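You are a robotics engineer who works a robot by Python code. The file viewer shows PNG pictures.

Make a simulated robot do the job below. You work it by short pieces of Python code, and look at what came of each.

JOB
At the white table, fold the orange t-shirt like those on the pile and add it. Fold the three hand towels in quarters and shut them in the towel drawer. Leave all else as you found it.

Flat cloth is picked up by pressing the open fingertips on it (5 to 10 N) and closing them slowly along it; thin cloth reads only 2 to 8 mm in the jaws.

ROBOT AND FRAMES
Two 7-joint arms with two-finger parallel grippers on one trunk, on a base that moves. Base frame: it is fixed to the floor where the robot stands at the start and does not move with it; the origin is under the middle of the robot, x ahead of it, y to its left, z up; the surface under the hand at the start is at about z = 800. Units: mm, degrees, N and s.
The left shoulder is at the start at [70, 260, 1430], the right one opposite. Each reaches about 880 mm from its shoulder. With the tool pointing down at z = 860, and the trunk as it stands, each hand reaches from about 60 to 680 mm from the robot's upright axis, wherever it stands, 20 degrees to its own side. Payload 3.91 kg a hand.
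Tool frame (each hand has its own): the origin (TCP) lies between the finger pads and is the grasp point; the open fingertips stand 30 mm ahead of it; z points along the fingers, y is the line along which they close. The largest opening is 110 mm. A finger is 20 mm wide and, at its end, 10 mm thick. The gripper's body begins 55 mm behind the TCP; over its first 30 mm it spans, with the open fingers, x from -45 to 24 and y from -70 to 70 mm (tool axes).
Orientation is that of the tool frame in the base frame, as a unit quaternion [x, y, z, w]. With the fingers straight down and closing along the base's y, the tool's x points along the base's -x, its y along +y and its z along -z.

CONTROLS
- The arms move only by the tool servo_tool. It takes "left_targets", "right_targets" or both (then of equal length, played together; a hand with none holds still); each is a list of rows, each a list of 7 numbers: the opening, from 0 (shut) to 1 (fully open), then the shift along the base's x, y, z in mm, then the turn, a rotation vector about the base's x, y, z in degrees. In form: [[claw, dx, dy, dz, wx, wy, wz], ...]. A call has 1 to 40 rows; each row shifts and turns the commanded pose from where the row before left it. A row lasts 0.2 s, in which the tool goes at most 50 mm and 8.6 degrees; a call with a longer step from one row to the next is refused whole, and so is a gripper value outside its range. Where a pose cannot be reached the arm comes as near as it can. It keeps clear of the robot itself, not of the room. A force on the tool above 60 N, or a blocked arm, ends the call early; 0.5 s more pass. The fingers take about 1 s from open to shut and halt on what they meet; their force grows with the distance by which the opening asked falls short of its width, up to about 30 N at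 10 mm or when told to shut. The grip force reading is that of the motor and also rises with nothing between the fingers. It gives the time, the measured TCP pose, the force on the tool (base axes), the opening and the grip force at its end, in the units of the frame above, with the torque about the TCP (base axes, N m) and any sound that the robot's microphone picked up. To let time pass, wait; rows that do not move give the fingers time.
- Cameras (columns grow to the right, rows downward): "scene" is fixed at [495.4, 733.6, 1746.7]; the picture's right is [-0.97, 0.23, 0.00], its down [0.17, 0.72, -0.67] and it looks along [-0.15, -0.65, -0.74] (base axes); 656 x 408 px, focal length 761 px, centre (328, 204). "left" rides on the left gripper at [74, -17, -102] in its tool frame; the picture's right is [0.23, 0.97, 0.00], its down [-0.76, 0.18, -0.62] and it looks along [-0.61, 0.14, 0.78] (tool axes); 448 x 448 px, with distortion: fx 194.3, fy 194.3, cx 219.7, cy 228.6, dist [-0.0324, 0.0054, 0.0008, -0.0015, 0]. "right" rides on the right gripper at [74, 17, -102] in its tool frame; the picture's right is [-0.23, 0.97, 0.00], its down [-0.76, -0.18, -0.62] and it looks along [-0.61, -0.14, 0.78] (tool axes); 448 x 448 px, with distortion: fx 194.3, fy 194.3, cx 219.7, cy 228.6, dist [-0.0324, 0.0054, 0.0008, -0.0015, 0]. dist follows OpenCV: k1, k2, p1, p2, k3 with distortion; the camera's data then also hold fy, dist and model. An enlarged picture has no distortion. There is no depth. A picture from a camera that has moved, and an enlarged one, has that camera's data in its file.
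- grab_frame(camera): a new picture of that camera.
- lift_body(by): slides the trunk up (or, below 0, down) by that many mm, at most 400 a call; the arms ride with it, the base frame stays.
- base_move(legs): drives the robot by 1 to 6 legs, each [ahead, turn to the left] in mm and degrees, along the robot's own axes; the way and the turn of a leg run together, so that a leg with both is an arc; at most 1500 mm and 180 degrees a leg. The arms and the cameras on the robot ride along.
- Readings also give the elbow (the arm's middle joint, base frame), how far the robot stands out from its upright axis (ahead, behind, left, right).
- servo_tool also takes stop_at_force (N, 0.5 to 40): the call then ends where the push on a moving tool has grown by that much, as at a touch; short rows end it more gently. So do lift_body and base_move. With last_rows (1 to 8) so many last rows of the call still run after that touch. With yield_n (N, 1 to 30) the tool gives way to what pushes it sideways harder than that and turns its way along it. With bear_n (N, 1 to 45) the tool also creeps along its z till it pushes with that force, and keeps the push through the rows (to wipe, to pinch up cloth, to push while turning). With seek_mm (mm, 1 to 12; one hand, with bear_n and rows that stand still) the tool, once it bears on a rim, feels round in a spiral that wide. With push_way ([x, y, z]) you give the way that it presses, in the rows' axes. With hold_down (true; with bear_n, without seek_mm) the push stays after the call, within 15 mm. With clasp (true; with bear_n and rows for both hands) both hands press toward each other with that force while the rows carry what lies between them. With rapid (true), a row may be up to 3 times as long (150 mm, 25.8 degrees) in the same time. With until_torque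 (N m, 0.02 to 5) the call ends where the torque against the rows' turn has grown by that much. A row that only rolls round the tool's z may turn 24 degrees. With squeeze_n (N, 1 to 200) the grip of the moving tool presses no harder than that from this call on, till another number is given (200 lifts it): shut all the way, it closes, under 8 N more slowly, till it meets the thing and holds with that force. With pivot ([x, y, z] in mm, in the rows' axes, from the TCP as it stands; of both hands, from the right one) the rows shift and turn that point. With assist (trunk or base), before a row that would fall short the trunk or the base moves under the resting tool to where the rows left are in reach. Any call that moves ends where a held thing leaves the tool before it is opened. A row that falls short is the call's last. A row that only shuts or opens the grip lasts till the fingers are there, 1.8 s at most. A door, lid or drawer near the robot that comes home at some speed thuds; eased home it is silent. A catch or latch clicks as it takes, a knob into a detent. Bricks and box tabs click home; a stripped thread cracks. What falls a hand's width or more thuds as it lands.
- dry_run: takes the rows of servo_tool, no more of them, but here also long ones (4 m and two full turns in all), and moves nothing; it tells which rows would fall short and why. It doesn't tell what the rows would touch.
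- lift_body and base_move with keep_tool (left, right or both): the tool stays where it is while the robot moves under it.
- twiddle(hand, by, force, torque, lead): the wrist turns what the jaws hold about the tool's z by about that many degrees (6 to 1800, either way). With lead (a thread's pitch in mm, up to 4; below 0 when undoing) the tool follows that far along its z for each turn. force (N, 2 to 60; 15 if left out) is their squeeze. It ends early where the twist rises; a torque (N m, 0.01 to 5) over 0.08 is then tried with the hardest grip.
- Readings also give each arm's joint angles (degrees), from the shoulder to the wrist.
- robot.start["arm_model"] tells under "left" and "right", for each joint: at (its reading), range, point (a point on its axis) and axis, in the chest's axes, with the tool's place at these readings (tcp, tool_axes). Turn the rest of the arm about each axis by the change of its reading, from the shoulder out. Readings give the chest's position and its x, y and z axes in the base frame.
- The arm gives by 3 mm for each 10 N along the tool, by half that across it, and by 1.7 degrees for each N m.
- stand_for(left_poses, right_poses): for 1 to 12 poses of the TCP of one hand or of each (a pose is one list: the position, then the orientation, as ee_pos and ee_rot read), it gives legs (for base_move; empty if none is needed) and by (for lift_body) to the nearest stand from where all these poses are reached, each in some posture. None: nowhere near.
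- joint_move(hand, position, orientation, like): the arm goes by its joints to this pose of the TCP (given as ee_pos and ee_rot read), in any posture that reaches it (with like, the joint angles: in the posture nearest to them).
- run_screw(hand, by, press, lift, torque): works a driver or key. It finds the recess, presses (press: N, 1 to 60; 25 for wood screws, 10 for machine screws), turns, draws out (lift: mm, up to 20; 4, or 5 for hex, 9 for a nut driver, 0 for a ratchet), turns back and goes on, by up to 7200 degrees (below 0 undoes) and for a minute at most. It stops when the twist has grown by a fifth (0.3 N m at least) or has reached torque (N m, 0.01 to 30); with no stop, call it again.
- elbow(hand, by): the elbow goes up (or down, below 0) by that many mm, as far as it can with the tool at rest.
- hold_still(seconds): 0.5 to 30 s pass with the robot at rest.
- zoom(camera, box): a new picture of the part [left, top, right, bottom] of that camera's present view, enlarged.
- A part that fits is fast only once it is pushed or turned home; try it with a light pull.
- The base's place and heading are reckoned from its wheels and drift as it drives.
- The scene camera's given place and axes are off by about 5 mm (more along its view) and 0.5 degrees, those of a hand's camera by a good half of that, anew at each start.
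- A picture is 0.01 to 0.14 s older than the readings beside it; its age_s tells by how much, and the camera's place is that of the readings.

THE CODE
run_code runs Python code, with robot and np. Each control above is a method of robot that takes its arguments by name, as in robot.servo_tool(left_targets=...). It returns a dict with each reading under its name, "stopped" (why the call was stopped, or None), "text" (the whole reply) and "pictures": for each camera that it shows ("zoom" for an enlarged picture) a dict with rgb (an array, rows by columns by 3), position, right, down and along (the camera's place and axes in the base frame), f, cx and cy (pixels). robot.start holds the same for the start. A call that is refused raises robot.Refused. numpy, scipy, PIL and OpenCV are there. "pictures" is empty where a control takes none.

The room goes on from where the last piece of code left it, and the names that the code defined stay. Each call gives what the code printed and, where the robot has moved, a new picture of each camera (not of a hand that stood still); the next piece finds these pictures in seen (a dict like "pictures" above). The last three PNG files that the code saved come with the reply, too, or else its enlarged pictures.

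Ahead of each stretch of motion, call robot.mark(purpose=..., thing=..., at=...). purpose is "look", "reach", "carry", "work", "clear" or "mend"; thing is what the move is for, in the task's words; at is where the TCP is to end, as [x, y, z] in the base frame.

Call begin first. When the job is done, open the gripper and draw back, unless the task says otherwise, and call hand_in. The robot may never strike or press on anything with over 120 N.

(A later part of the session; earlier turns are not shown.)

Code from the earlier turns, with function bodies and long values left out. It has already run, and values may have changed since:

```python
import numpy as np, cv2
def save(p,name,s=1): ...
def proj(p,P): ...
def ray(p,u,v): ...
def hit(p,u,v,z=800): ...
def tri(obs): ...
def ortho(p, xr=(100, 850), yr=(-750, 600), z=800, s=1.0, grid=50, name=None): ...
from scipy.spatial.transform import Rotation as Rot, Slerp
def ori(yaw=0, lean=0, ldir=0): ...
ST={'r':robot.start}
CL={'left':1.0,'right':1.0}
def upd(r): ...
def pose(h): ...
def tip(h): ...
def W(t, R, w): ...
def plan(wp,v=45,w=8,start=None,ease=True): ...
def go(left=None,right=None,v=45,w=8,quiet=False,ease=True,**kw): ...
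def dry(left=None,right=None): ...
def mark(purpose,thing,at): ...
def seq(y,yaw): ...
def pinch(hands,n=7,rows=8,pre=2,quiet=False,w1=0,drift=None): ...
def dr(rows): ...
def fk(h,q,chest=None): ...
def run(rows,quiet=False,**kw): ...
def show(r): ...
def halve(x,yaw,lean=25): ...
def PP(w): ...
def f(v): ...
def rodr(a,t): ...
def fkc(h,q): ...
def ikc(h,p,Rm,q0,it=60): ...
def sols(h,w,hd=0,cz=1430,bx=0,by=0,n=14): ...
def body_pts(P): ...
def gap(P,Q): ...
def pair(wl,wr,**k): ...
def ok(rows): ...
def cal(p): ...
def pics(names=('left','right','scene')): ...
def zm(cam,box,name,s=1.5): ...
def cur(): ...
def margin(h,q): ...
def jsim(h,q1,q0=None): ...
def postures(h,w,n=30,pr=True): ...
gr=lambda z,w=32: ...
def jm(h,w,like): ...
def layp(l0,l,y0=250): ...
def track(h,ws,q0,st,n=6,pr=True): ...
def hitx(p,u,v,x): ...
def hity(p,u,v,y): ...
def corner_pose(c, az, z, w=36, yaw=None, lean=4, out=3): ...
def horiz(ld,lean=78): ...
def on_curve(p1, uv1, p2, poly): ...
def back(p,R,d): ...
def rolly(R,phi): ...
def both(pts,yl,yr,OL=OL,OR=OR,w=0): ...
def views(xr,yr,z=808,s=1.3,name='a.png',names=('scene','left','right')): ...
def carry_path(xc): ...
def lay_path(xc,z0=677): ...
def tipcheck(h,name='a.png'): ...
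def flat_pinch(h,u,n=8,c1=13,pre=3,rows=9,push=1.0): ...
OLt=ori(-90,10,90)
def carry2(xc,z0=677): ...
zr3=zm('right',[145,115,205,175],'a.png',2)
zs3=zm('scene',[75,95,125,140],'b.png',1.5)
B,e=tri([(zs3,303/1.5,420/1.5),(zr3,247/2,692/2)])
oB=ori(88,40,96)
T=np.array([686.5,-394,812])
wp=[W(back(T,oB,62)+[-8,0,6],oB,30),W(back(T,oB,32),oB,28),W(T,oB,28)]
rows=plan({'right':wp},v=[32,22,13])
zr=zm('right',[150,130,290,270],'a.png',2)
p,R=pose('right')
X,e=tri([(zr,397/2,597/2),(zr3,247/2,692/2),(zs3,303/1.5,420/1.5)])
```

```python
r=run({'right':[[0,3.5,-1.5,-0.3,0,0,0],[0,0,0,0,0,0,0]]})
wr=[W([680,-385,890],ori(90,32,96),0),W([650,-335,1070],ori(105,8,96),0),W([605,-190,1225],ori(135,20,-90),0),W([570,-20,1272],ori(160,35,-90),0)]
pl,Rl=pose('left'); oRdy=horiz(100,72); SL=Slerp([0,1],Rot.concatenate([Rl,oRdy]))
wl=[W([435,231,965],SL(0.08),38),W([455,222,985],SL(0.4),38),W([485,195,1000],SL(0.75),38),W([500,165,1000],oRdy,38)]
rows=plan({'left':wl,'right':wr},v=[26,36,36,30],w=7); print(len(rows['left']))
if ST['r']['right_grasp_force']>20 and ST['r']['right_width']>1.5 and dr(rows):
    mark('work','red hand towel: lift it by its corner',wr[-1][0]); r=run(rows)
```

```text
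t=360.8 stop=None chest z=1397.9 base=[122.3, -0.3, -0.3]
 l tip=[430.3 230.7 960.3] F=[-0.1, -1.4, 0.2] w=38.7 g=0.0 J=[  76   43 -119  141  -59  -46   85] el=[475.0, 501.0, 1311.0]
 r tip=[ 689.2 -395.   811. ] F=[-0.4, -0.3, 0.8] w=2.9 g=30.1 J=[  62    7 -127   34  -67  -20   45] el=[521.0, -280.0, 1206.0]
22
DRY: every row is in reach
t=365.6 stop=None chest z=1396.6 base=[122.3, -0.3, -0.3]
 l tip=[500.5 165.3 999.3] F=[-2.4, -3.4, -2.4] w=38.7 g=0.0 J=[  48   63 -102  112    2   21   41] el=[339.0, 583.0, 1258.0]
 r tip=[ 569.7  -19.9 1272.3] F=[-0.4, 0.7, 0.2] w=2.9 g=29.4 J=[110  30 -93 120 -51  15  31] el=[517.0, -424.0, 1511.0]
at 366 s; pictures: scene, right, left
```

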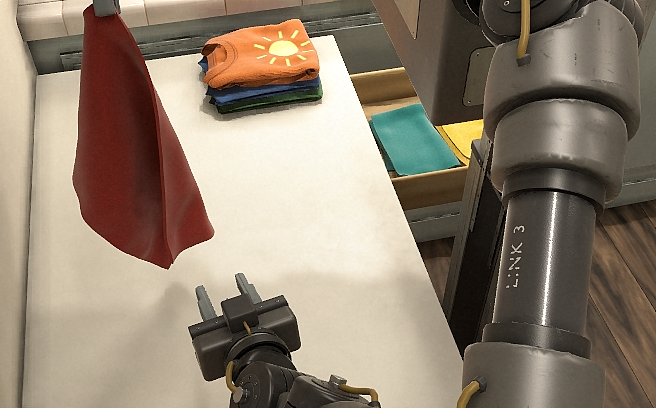

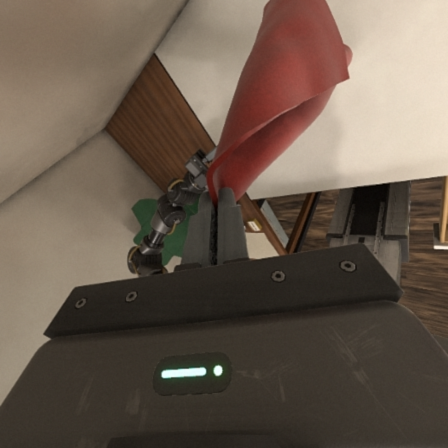

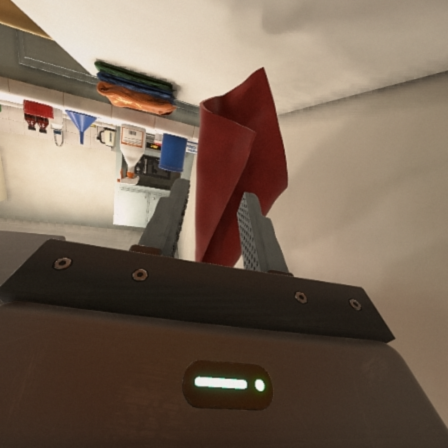

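```python
upd(robot.hold_still(seconds=1.5))
zs=zm('scene',[40,60,260,290],'a.png',2)
zl=zm('left',[150,50,330,230],'b.png',2)
zr=zm('right',[180,0,400,220],'c.png',1.8)
```

```text
at 372 s; pictures: scene, a.png, b.png, c.png
```

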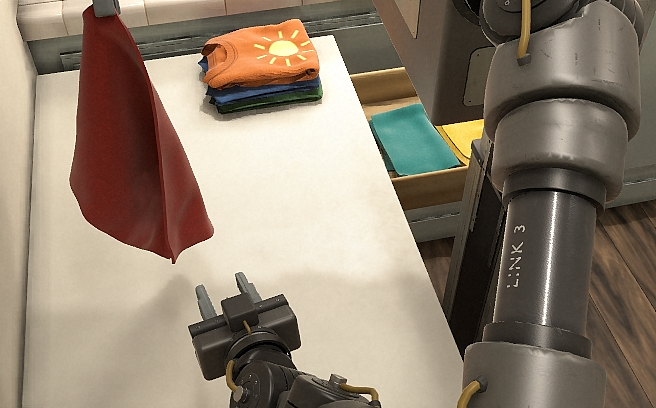

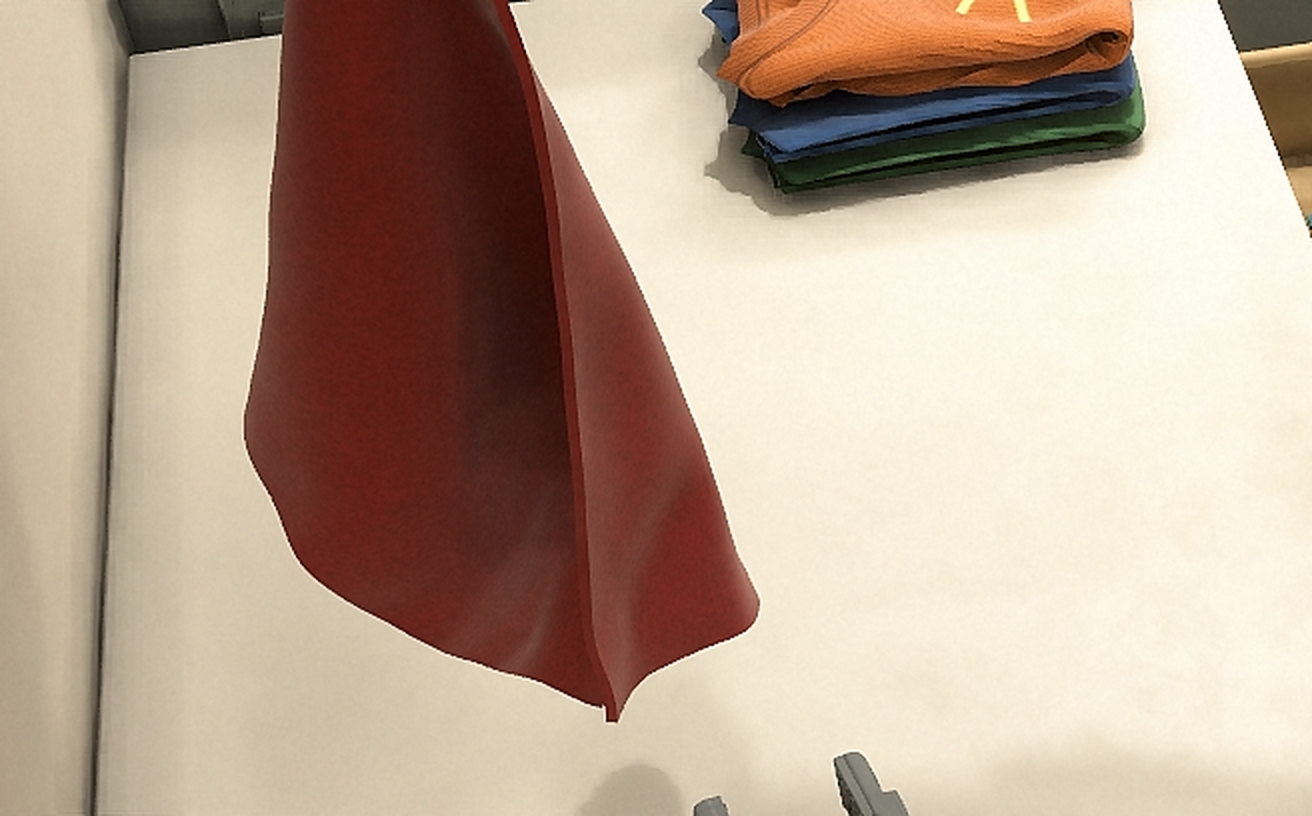

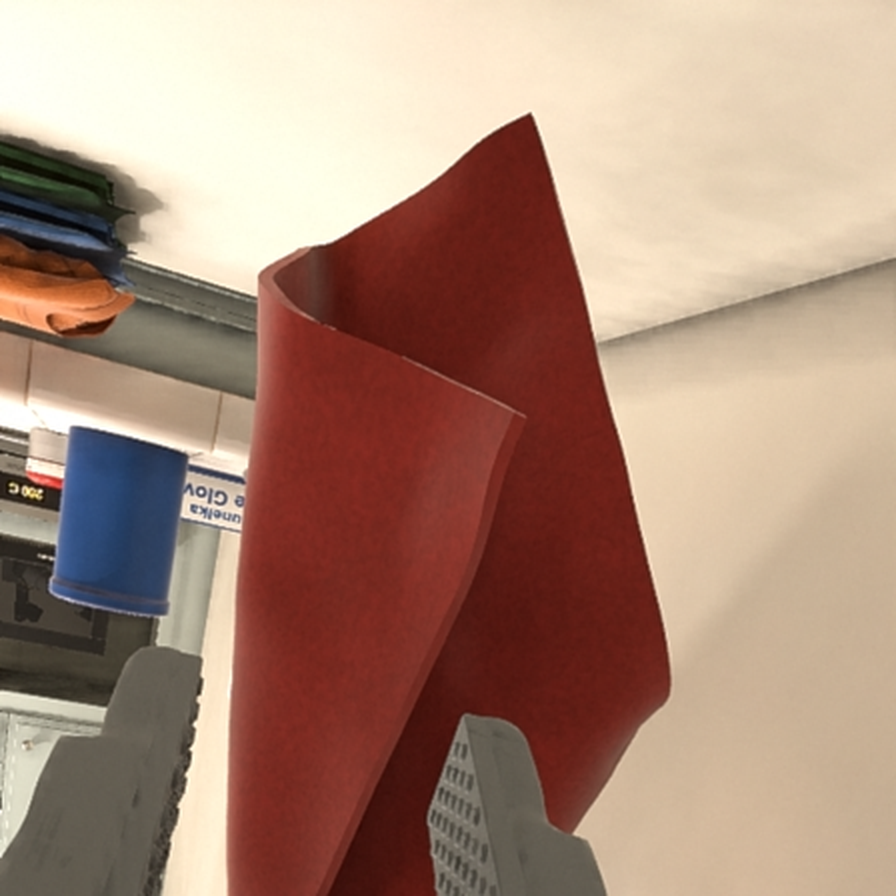

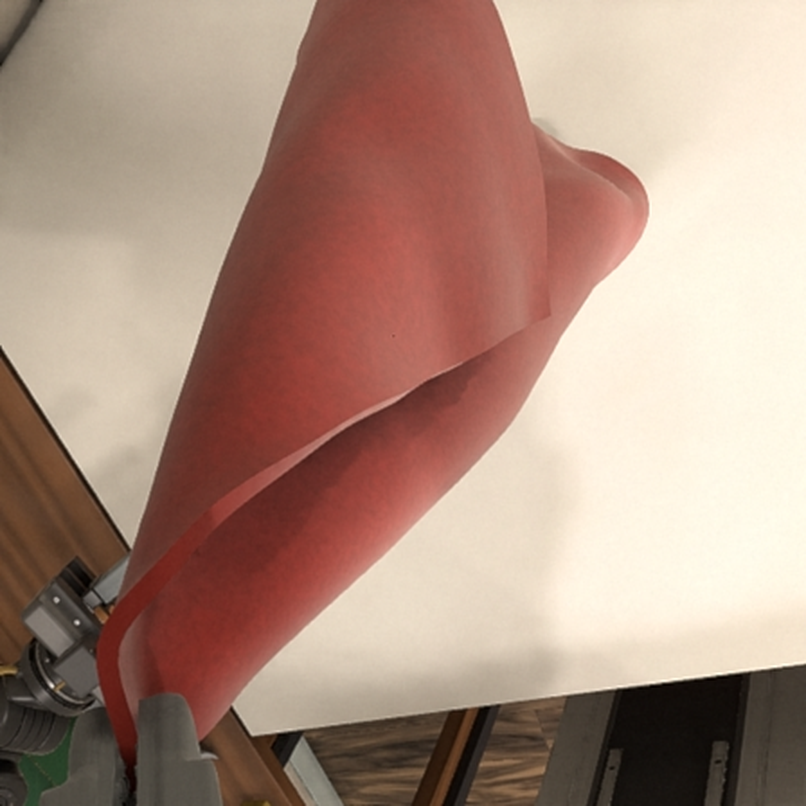

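```python
A,e=tri([(zs,611/2,721/2),(zl,520/2,415/2)]); print(A,e,np.linalg.norm(A-tip('right')))
poly=[(520/2,415/2),(410/2,360/2),(320/2,322/2),(265/2,280/2)]
for uv in [(630,692),(650,675),(700,650),(745,630)]:
    print(uv,on_curve(zs,(uv[0]/2,uv[1]/2),zl,poly))
poly=[(520/2,415/2),(495/2,480/2),(480/2,560/2),(420/2,690/2),(330/2,890/2)]
for uv in [(598,660),(586,590),(575,450)]:
    print(uv,on_curve(zs,(uv[0]/2,uv[1]/2),zl,poly))
print('left ray',hity(zl,260,207.5,A[1]))
for ld in (45,60,75):
    o=horiz(ld,70); T=A+o.apply([-10,0,26])
    print(ld,np.round(T)); dr(plan({'left':[W(back(T,o,60),o,34),W(T,o,32)]},v=30))
```

```text
[557.4  64.3 931. ] [0.0, 0.0] 351.42097366214256
(630, 692) (array([549.1,  47.4, 925.9]), 0.1)
(650, 675) (array([540.9,  37.7, 922.5]), 0.2)
(700, 650) (array([520.6,  25.4, 917.7]), 0.1)
(745, 630) (array([502.1,  13.3, 910.8]), 0.1)
(598, 660) (array([556.9,  62.7, 965.7]), 0.1)
(586, 590) (array([556.2,  50.8, 992. ]), 0.1)
(575, 450) (array([ 549.9,   36. , 1050. ]), 0.2)
left ray [557.4  64.3 931. ]
45 [538.  45. 932.]
DRY: every row is in reach
60 [543.  40. 932.]
DRY: every row is in reach
75 [550.  37. 932.]
DRY: every row is in reach
at 373 s; pictures: scene
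```

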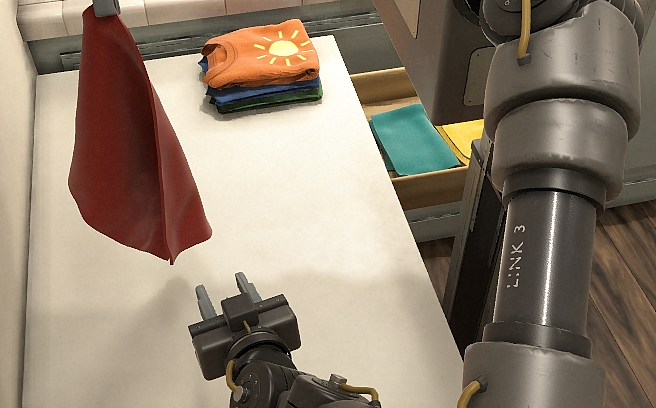

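```python
oL=horiz(62,73); T=A+oL.apply([-10,0,26])+[1,0,0]
wp=[W(back(T,oL,75)+[-12,8,8],horiz(72,73),36),W(back(T,oL,36),oL,36),W(T,oL,34)]
rows=plan({'left':wp},v=[32,24,15],w=7)
if dr(rows):
    mark('reach','red hand towel, second corner',wp[-1][0]); run(rows)
    zl=zm('left',[112,112,336,336],'b.png',2)
    c=proj(pics(['scene'])['scene'],T); zs=zm('scene',[c[0]-70,c[1]-50,c[0]+70,c[1]+50],'a.png',1.5)
```

```text
DRY: every row is in reach
t=375.8 stop=None chest z=1397.5 base=[122.4, -0.3, -0.3]
 l tip=[545.3  39.2 933. ] F=[-1.7, -1.6, -3.3] w=35.6 g=0.1 J=[  62   24 -114   68  -18   56   32] el=[504.0, 388.0, 1219.0]
 r tip=[ 570.2  -20.  1271.9] F=[-0.3, 0.7, 0.2] w=2.9 g=30.4 J=[110  30 -93 120 -51  15  31] el=[518.0, -424.0, 1511.0]
at 377 s; pictures: scene, left, b.png, a.png
```

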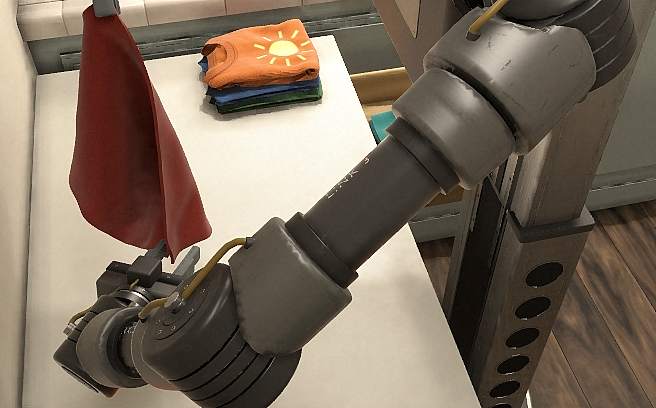

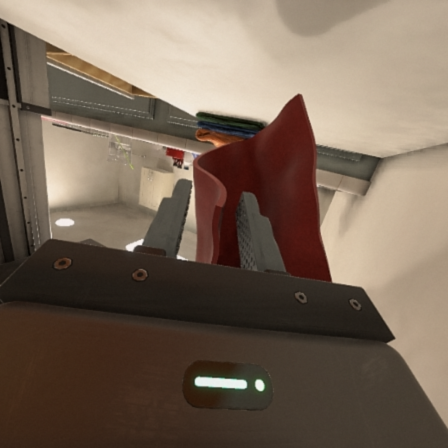

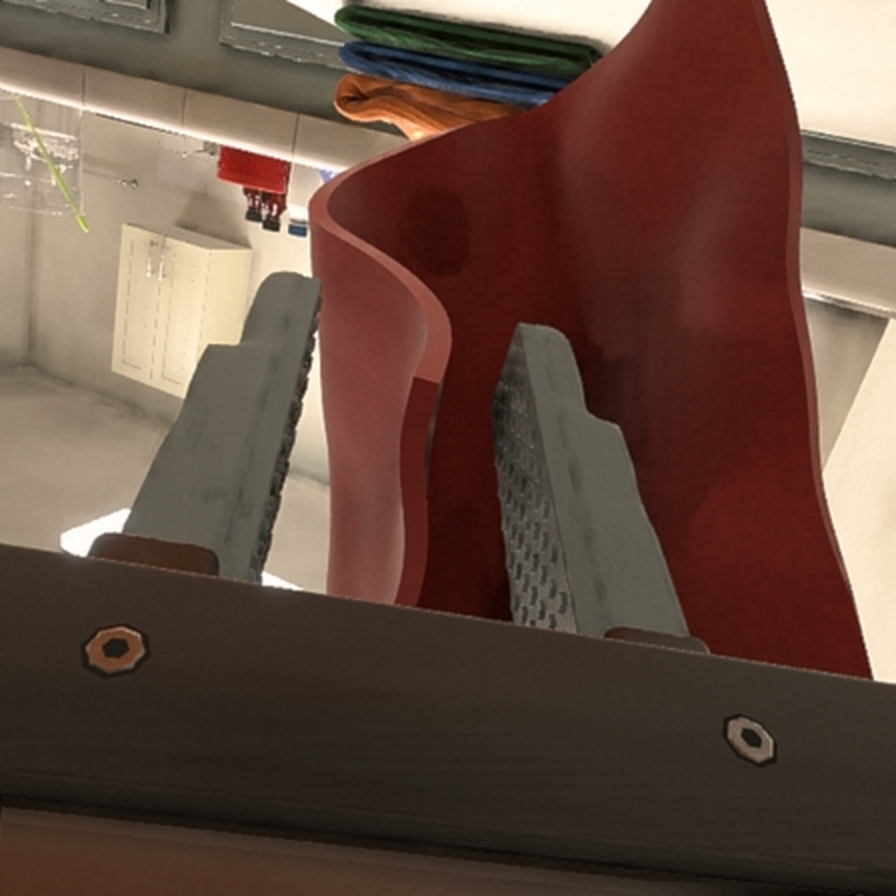

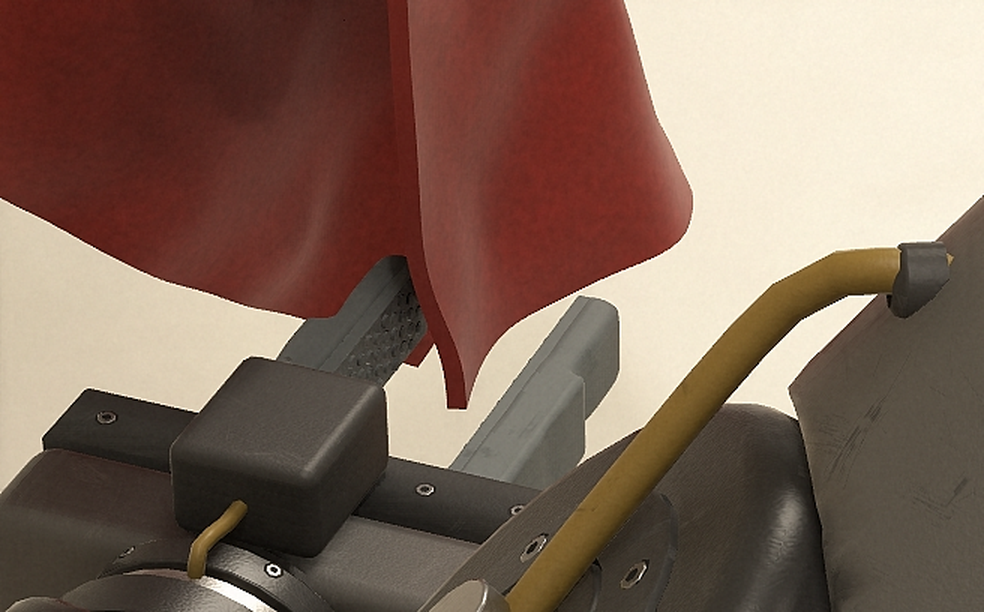

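```python
p,R=pose('left'); X,e=tri([(zs,457/1.5,407/1.5),(zl,428/2,380/2)]); print(X,e,np.round(R.inv().apply(X-p),1))
mark('reach','red hand towel, second corner',p)
r=run({'left':[[0,0,0,0,0,0,0],[0,0,0,0,0,0,0]]})
ORt=ori(90,40,-90); SL=Slerp([0,1],Rot.concatenate([oL,OLt]))
wr=[W([565,-75,1255],ori(140,36,-90),0),W([525,-155,1170],ori(112,39,-90),0),W([468,-188,1068],ORt,0)]
wl=[W([550,105,1005],SL(0.35),0),W([520,142,1060],SL(0.75),0),W([468,145,1056],OLt,0)]
for a,b in zip(wl,wr): print(np.linalg.norm(a[0]+a[1].apply([0,0,30])-b[0]-b[1].apply([0,0,30])))
rows=plan({'left':wl,'right':wr},v=[28,28,22],w=6.5)
for h in rows: rows[h]+= [[0,0,0,0,0,0,0]]*2
if ST['r']['left_width']<8 and ST['r']['left_grasp_force']>20 and dr(rows):
    mark('work','red hand towel: spread it',wr[-1][0]); run(rows)
```

```text
[556.2  65.8 931.9] [0.5, 0.5] [ 9.4 -2.9  3. ]
t=378.1 stop=None chest z=1397.5 base=[122.3, -0.3, -0.3]
 l tip=[545.5  39.6 933. ] F=[-1.8, -1.5, -3.3] w=2.9 g=30.2 J=[  62   24 -114   68  -18   56   32] el=[504.0, 388.0, 1219.0]
 r tip=[ 570.   -19.8 1272. ] F=[-0.2, 0.6, 0.1] w=2.9 g=29.9 J=[110  30 -93 120 -51  15  31] el=[518.0, -424.0, 1511.0]
   left_mean force : [-1.69, -1.58, -3.27]
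   right_mean force : [-0.29, 0.64, 0.18]
308.4234102658226
316.75542615715364
333.2161460673837
DRY: every row is in reach
t=382.4 stop=None chest z=1397.8 base=[122.3, -0.3, -0.3]
 l tip=[ 467.9  145.7 1056.1] F=[0.1, -1.1, -0.3] w=2.9 g=29.9 J=[ 100   25 -119  139  -57  -15  107] el=[546.0, 397.0, 1443.0]
 r tip=[ 467.6 -188.5 1067.9] F=[-0.1, 0.9, 0.7] w=2.7 g=30.2 J=[  79   64 -103  136  -40   -3   62] el=[381.0, -588.0, 1355.0]
   left_mean force : [0.01, -0.93, -0.26]
   right_mean force : [-0.21, 0.95, 0.48]
at 382 s; pictures: scene, right, left
```

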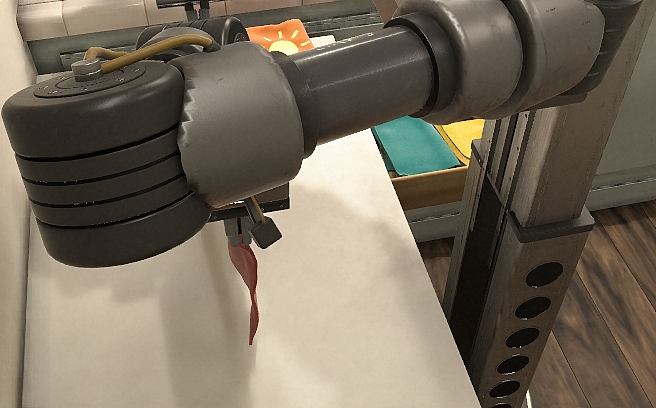

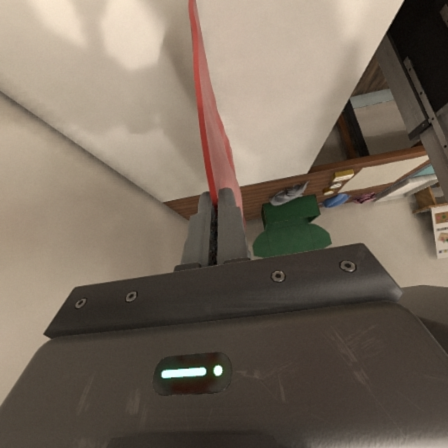

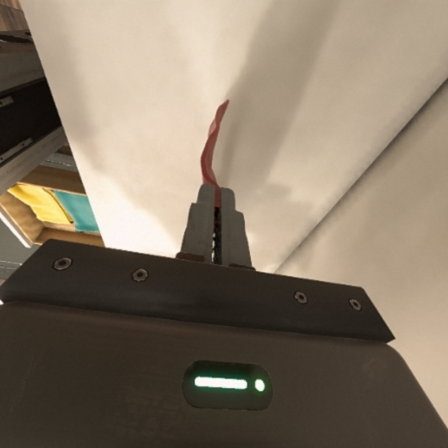

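```python
print(tri([(seen['scene'],250,345),(seen['left'],228,100)]))
p1=[(478,1028,0),(505,1011,-2),(545,997,-6),(590,961,-8),(624,918,-5),(642,884,0)]
w={'left':[W([x,145,z],rolly(OLt,f),0) for x,z,f in p1],'right':[W([x,-188,z+12],rolly(ORt,f),0) for x,z,f in p1]}
rows=plan(w,v=[20,24,26,26,26,26])
if dr(rows):
    mark('work','red hand towel: first fold',w['right'][-1][0]); run(rows)
    P=views((420,720),(-260,220))
```

```text
(array([472.9, 150.1, 808.8]), [1.1, 1.1])
DRY: every row is in reach
t=387.4 stop=None chest z=1398.0 base=[122.4, -0.3, -0.3]
 l tip=[641.7 144.8 884.3] F=[0.2, -1.0, -0.1] w=2.9 g=30.0 J=[  81   19 -125   84  -42   -1   66] el=[554.0, 357.0, 1323.0]
 r tip=[ 641.9 -187.5  896.5] F=[-0.4, 0.9, 0.9] w=2.7 g=30.3 J=[  67   40 -107   80  -30   19   41] el=[475.0, -480.0, 1269.0]
at 388 s; pictures: scene, right, left, a.png
```

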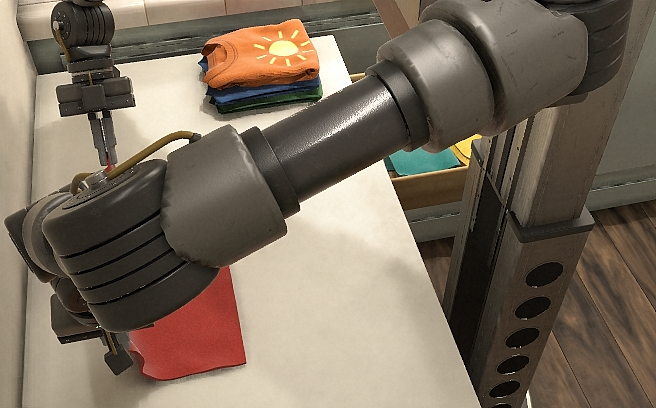

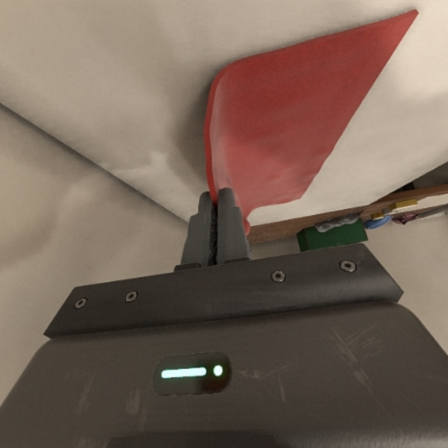

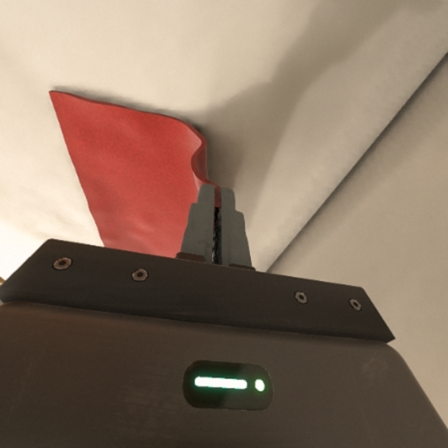

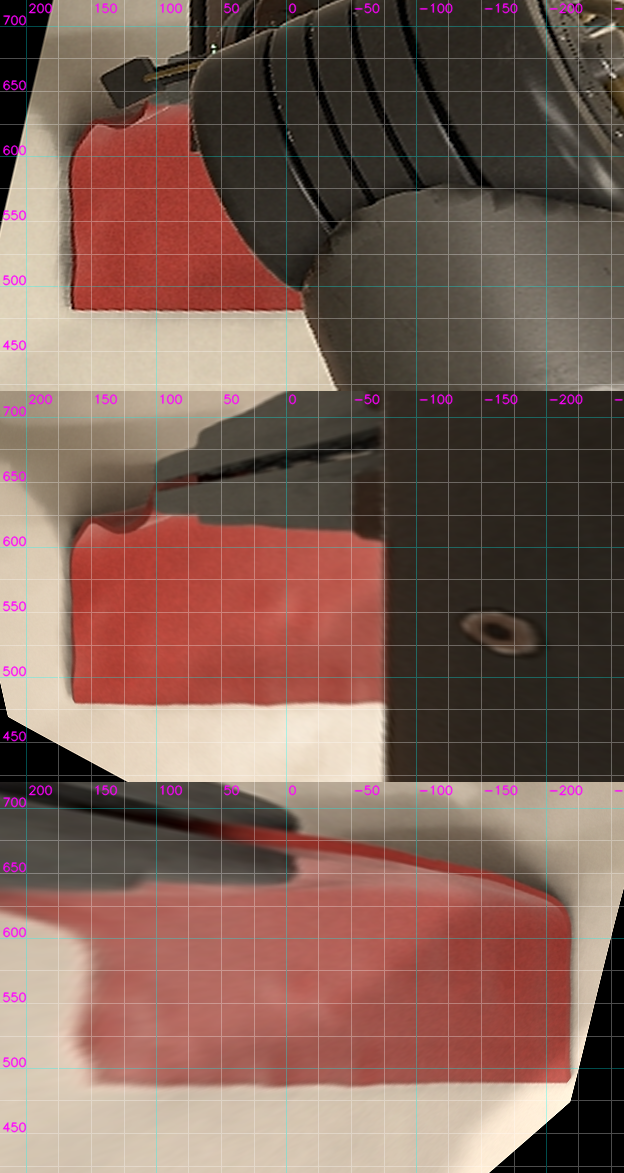

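```python
pl_=[(607,893,10,147),(560,880,20,149),(529,852,29,151),(515,828,33,151)]
pr_=[(607,906,10,-190),(555,892,20,-193),(520,858,29,-195),(504,829,33,-195)]
w={'left':[W([x,y,z],rolly(OLt,f),0) for x,z,f,y in pl_],'right':[W([x,y,z],rolly(ORt,f),0) for x,z,f,y in pr_]}
rows=plan(w,v=23,w=6)
p,R,_=w['right'][-1]; print(np.round(p+R.apply([74,17,-102])), np.round(p+R.apply([24,70,-55])))
if dr(rows):
    mark('work','red hand towel: first fold',w['right'][-1][0]); run(rows)
    P=views((420,720),(-260,220))
```

```text
[ 461. -337.  865.] [ 418. -268.  833.]
DRY: every row is in reach
t=390.2 stop=None chest z=1397.6 base=[122.3, -0.3, -0.3]
 l tip=[514.3 151.3 827.3] F=[-0.4, -3.9, 0.7] w=2.9 g=30.2 J=[  56   30 -134  111   20  -65   18] el=[464.0, 429.0, 1190.0]
 r tip=[ 504.1 -195.8  828.3] F=[-0.7, 1.7, 0.7] w=2.7 g=29.9 J=[  40   52 -112  101   17   -8    0] el=[348.0, -540.0, 1193.0]
at 390 s; pictures: scene, right, left, a.png
```

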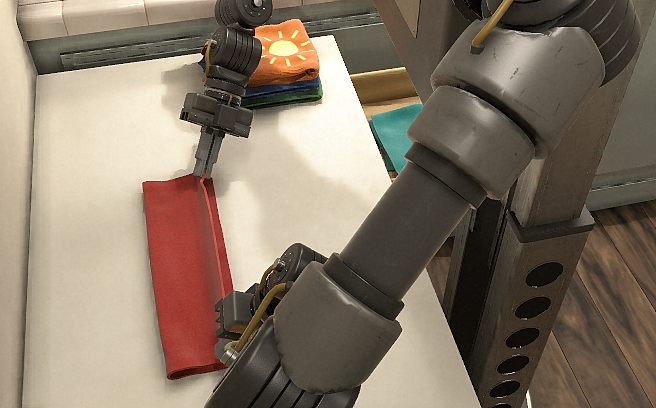

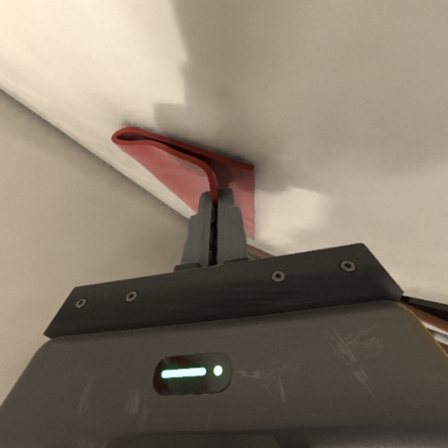

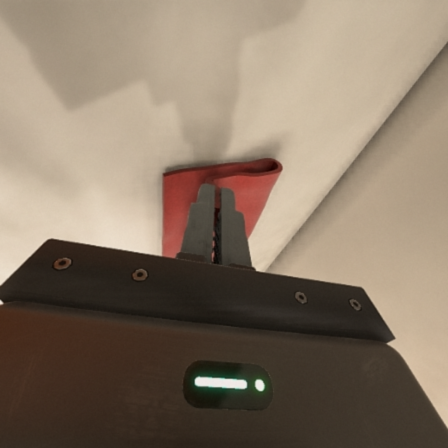

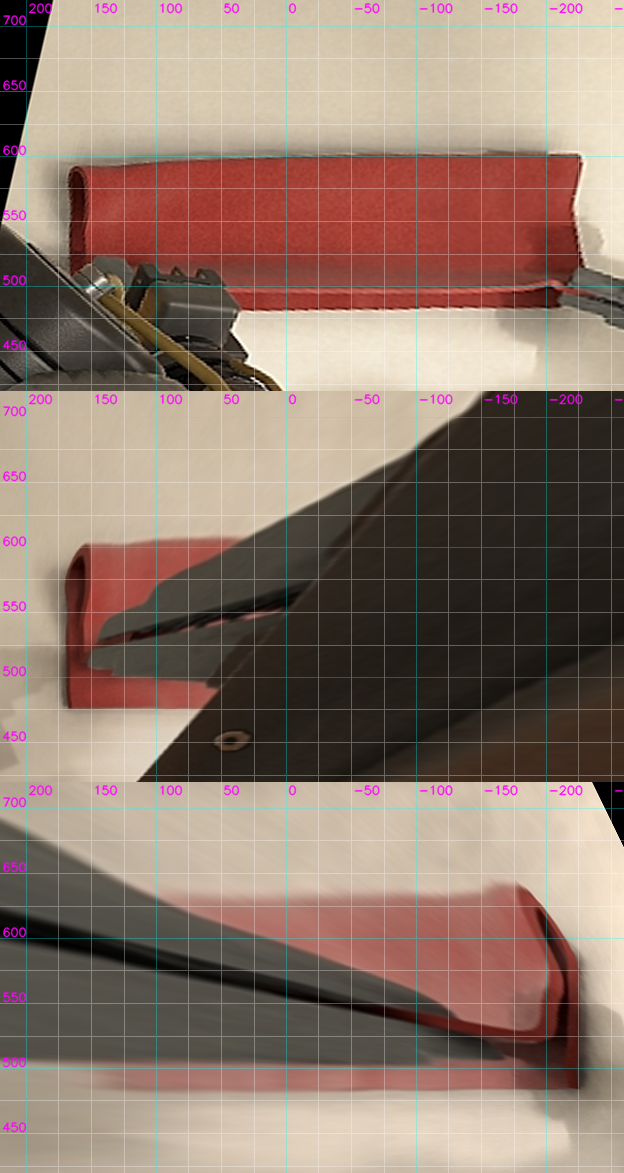

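```python
oLf=rolly(OLt,33); oRf=rolly(ORt,33)
w={'left':[W([512,151,828],oLf,20),W([489,156,838],oLf,22),W([455,185,880],rolly(OLt,25),30),W([430,260,960],rolly(OLt,10),45)],
   'right':[W([502,-195,830],oRf,20),W([482,-201,839],oRf,22),W([460,-205,875],rolly(ORt,28),30),W([475,-180,925],rolly(ori(107,30,-90),15),45)]}
rows=plan(w,v=[3,14,28,38],w=7)
if dr(rows):
    mark('clear','red hand towel',w['right'][-1][0]); run(rows)
    P=views((420,720),(-260,220),s=1.4)
```

```text
DRY: every row is in reach
t=393.0 stop=None chest z=1397.4 base=[122.3, -0.3, -0.3]
 l tip=[430.1 260.2 960.2] F=[0.0, -1.5, 0.2] w=45.7 g=0.1 J=[  77   51 -122  141  -52  -44   73] el=[441.0, 540.0, 1324.0]
 r tip=[ 475.3 -179.5  925.2] F=[-0.3, 0.6, 0.5] w=45.2 g=0.2 J=[  60   55 -112  126  -18  -32   18] el=[398.0, -553.0, 1268.0]
at 393 s; pictures: scene, right, left, a.png
```

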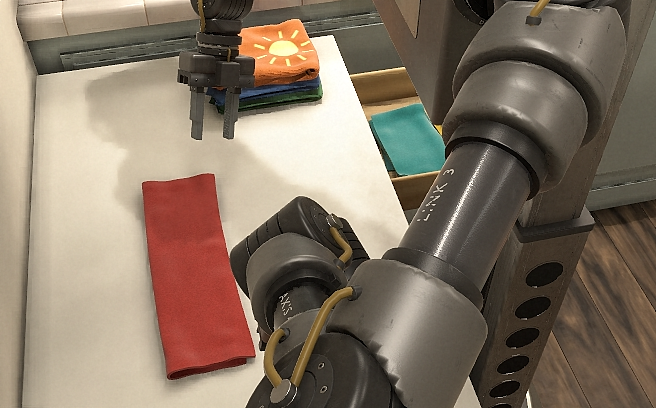

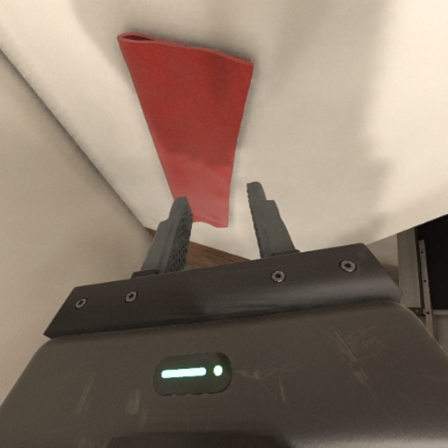

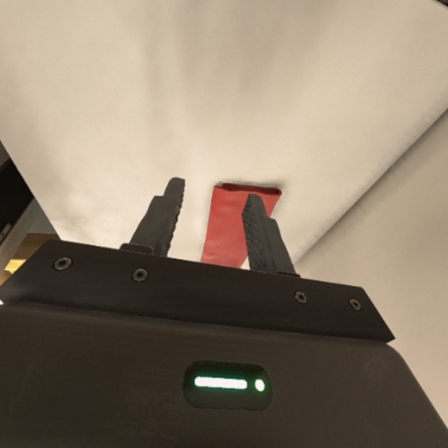

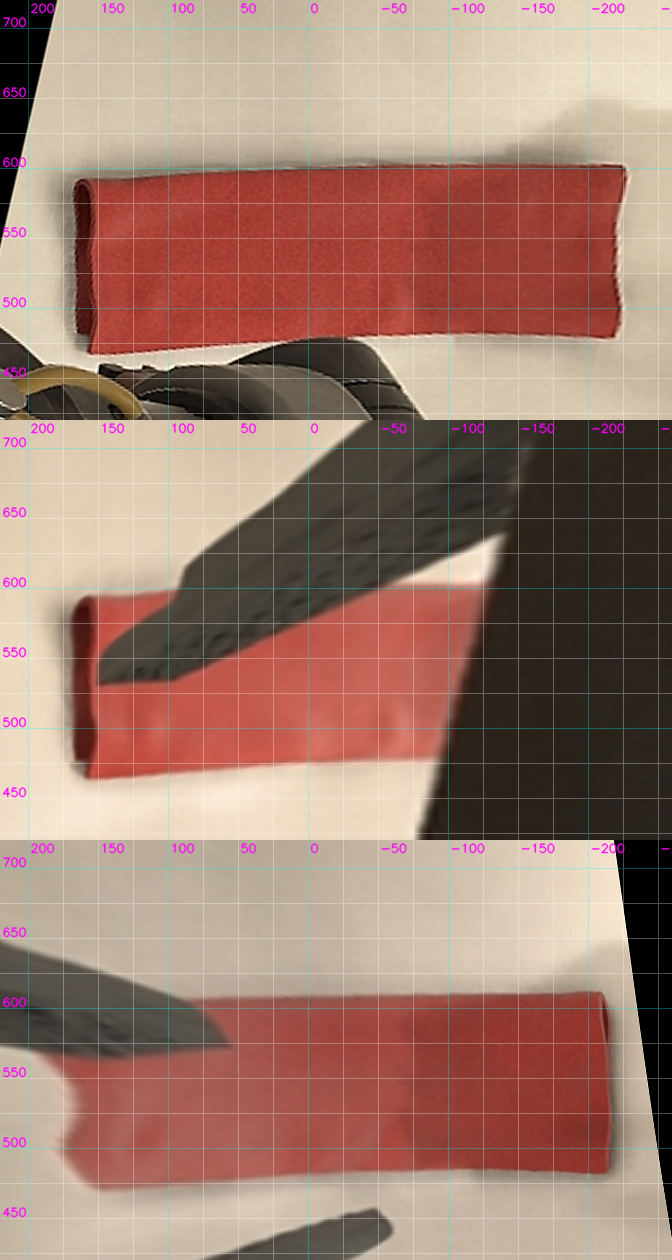

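```python
o=ori(181.5,0,0)
wp=[W([526,-72,885],ori(160,8,-90),62),W([542,-27,840],o,62),W([542,-27,810],o,62)]
rows=plan({'right':wp},v=[40,28,15],w=8)
if dr(rows):
    mark('reach','red hand towel: its middle',wp[-1][0]); r=run(rows,quiet=True)
    if not r['bad']:
        c0=CL['right']
        r=run({'right':[[c0,0,0,0,0,0,0]]*3+[[c0+(16/110-c0)*(i+1)/9,0,0,0,0,0,0] for i in range(9)]},bear_n=9,quiet=True)
        if not r['bad']:
            r=run({'right':[[12/110,0,0,2.5,0,0,0],[0,0,0,0,0,0,0],[0,0,0,0,0,0,0]]})
            if 7<r['right_width']<14 and r['right_grasp_force']>25:
                wp=[W([542,-27,900],o,0),W([540,-35,1000],ori(181,4,-90),0)]
                mark('work','red hand towel: second fold',wp[-1][0]); r=run(plan({'right':wp},v=22))
    zs=zm('scene',[90,90,270,330],'a.png',1.2)
    zr=zm('right',[112,60,336,284],'b.png',1.4)
```

```text
DRY: every row is in reach
t=402.1 stop=None chest z=1397.7 base=[122.4, -0.3, -0.3]
 l tip=[429.9 259.9 960.5] F=[0.1, -1.5, 0.2] w=45.7 g=0.1 J=[  77   51 -122  141  -52  -44   73] el=[441.0, 540.0, 1324.0]
 r tip=[541.6 -26.3 807.5] F=[0.0, 0.5, 6.3] w=8.8 g=30.2 J=[  69   -3 -126   78  -52  -13   -8] el=[540.0, -213.0, 1248.0]
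   left_mean force : [-0.01, -1.45, 0.29]
   right_mean force : [-0.11, 0.5, 6.38]
t=404.6 stop=None chest z=1398.4 base=[122.3, -0.3, -0.3]
 l tip=[430.3 259.8 960.3] F=[0.1, -1.2, 0.4] w=45.7 g=0.1 J=[  77   51 -122  140  -51  -44   73] el=[440.0, 540.0, 1324.0]
 r tip=[539.6 -36.1 998.4] F=[-0.1, 0.0, 0.2] w=8.6 g=30.1 J=[  89    6 -112  108  -65   -8   10] el=[574.0, -268.0, 1383.0]
at 405 s; pictures: scene, right, a.png, b.png
```

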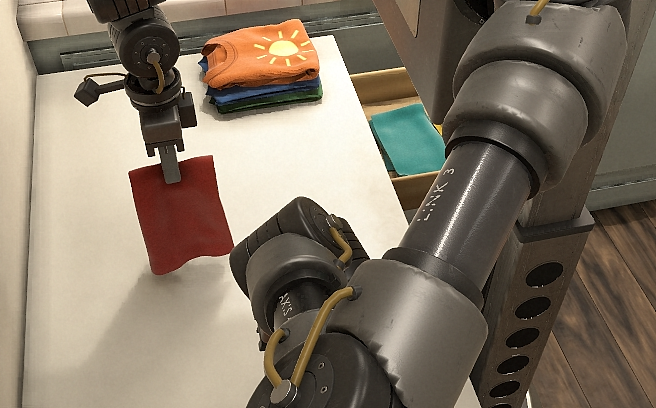

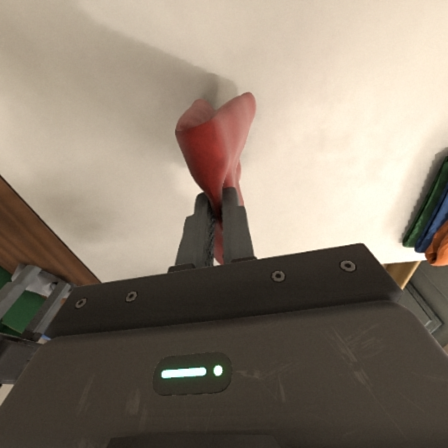

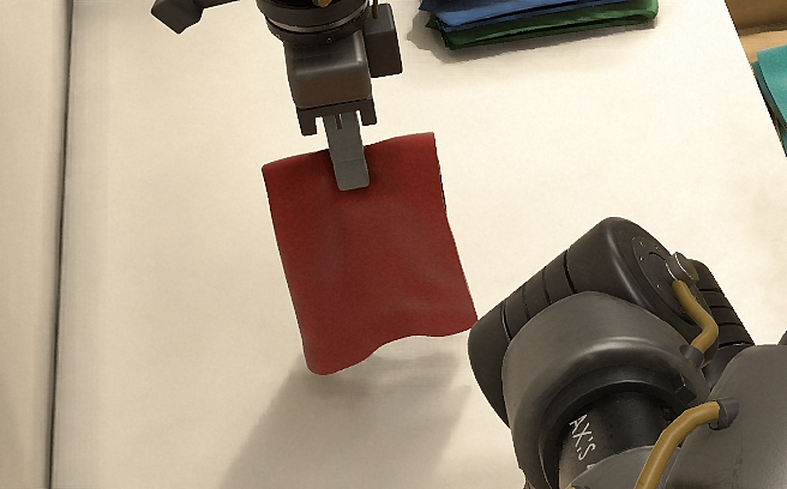

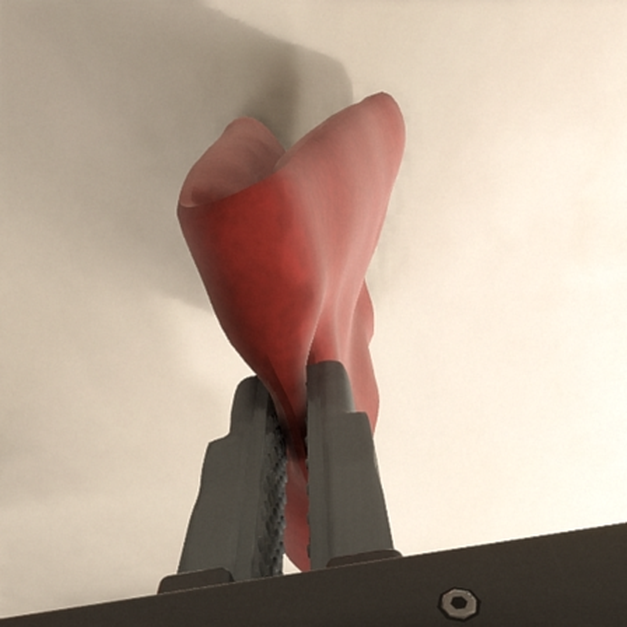

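```python
xc=80
cp=[W([460,-170,1000],ori(140,28,-90),0),W([320,-268,997],ori(85,42,-95),0),W([xc+70,-272,990],ori(35,40,-92),0),W([xc+8,-255,950],ori(8,35,-90),0),W([xc,-242,897],ori(0,30,-90),0)]
rows=plan({'right':cp},v=35,w=8)
if dr(rows):
    mark('carry','red hand towel to the towel drawer',cp[-1][0]); r=run(rows)
    P=pics(('right','scene')); save(ortho(P['right'],xr=(-160,300),yr=(-520,-130),s=1.6,z=712,grid=50),'b.png')
    zs=zm('scene',[340,60,480,210],'a.png',1.4)
```

```text
DRY: every row is in reach
t=413.1 stop=None chest z=1397.1 base=[122.3, -0.3, -0.3]
 l tip=[430.3 259.6 960.3] F=[-0.1, -1.4, 0.2] w=45.7 g=0.0 J=[  77   51 -122  141  -52  -44   73] el=[441.0, 540.0, 1324.0]
 r tip=[  80.2 -241.6  896.1] F=[-0.3, 0.4, 0.5] w=8.5 g=29.9 J=[  -4   68 -120  132   37  -27   65] el=[168.0, -600.0, 1229.0]
at 414 s; pictures: scene, right, b.png, a.png
```

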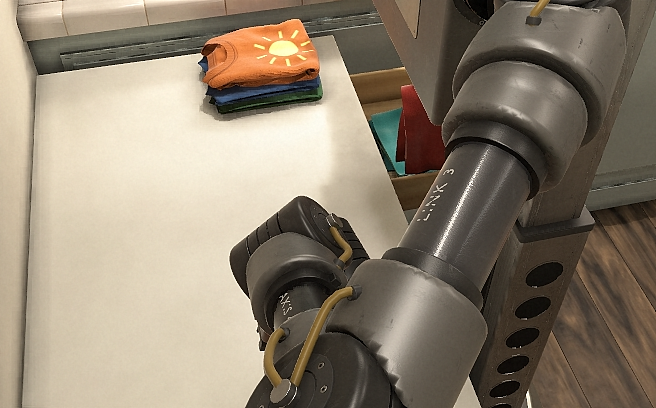

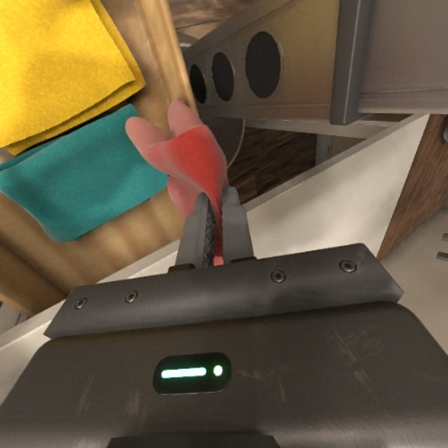

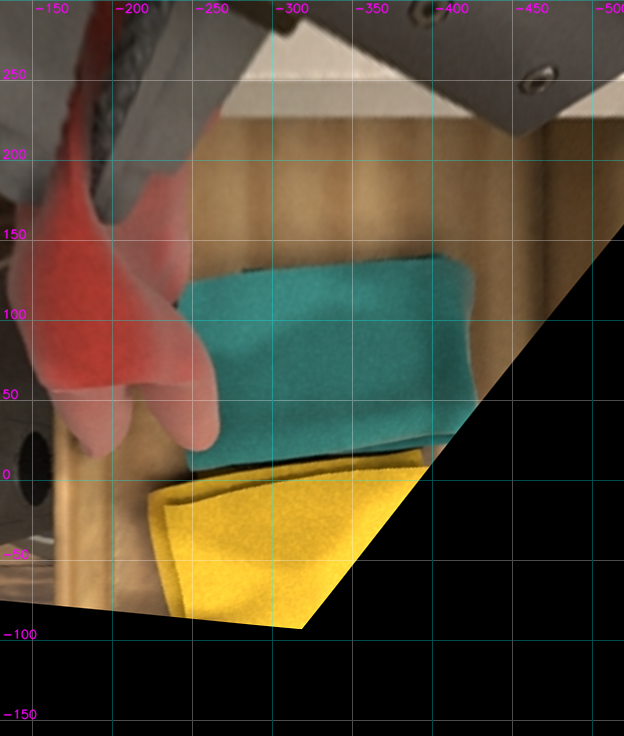

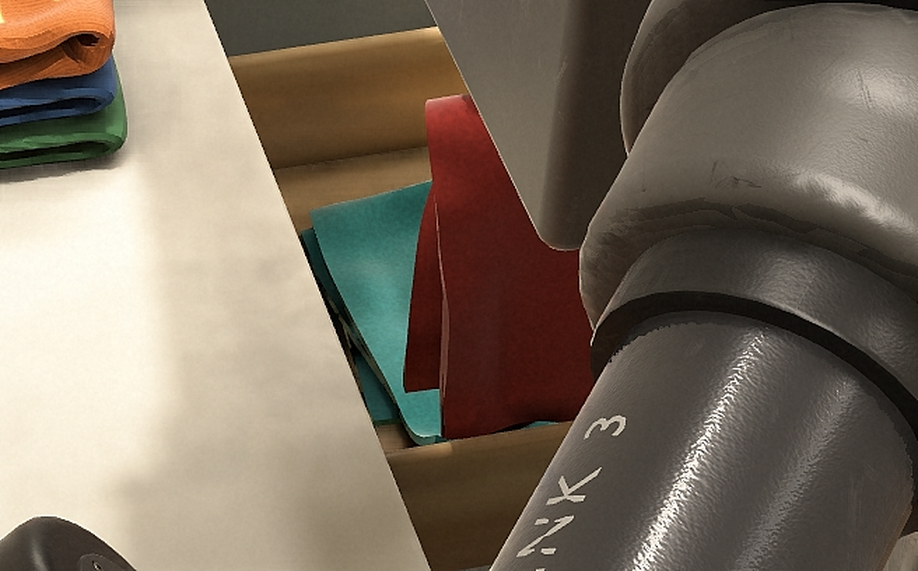

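```python
wp=[W([77,-260,877],ori(0,29,-90),0),W([79,-297,854],ori(0,26,-90),0),W([80,-337,820],ori(0,23,-90),0),W([81,-374,777],ori(0,20,-90),0),W([82,-397,737],ori(0,18,-90),0)]
rows=plan({'right':wp},v=20,w=6)
if dr(rows):
    mark('carry','red hand towel into the towel drawer',wp[-1][0]); r=run(rows)
    P=pics(('right',)); save(ortho(P['right'],xr=(-160,300),yr=(-520,-130),s=1.6,z=720,grid=50),'b.png')
    zs=zm('scene',[350,70,460,190],'a.png',1.6)
```

```text
DRY: every row is in reach
t=417.3 stop=None chest z=1398.2 base=[122.4, -0.3, -0.3]
 l tip=[430.2 259.6 960.3] F=[-0.1, -1.4, 0.3] w=45.7 g=0.0 J=[  77   51 -122  140  -52  -44   73] el=[440.0, 540.0, 1324.0]
 r tip=[  82.6 -396.7  737.8] F=[0.0, 0.3, 1.0] w=8.5 g=29.9 J=[   1   64 -116   95   26  -12   88] el=[183.0, -588.0, 1208.0]
at 417 s; pictures: scene, right, b.png, a.png
```

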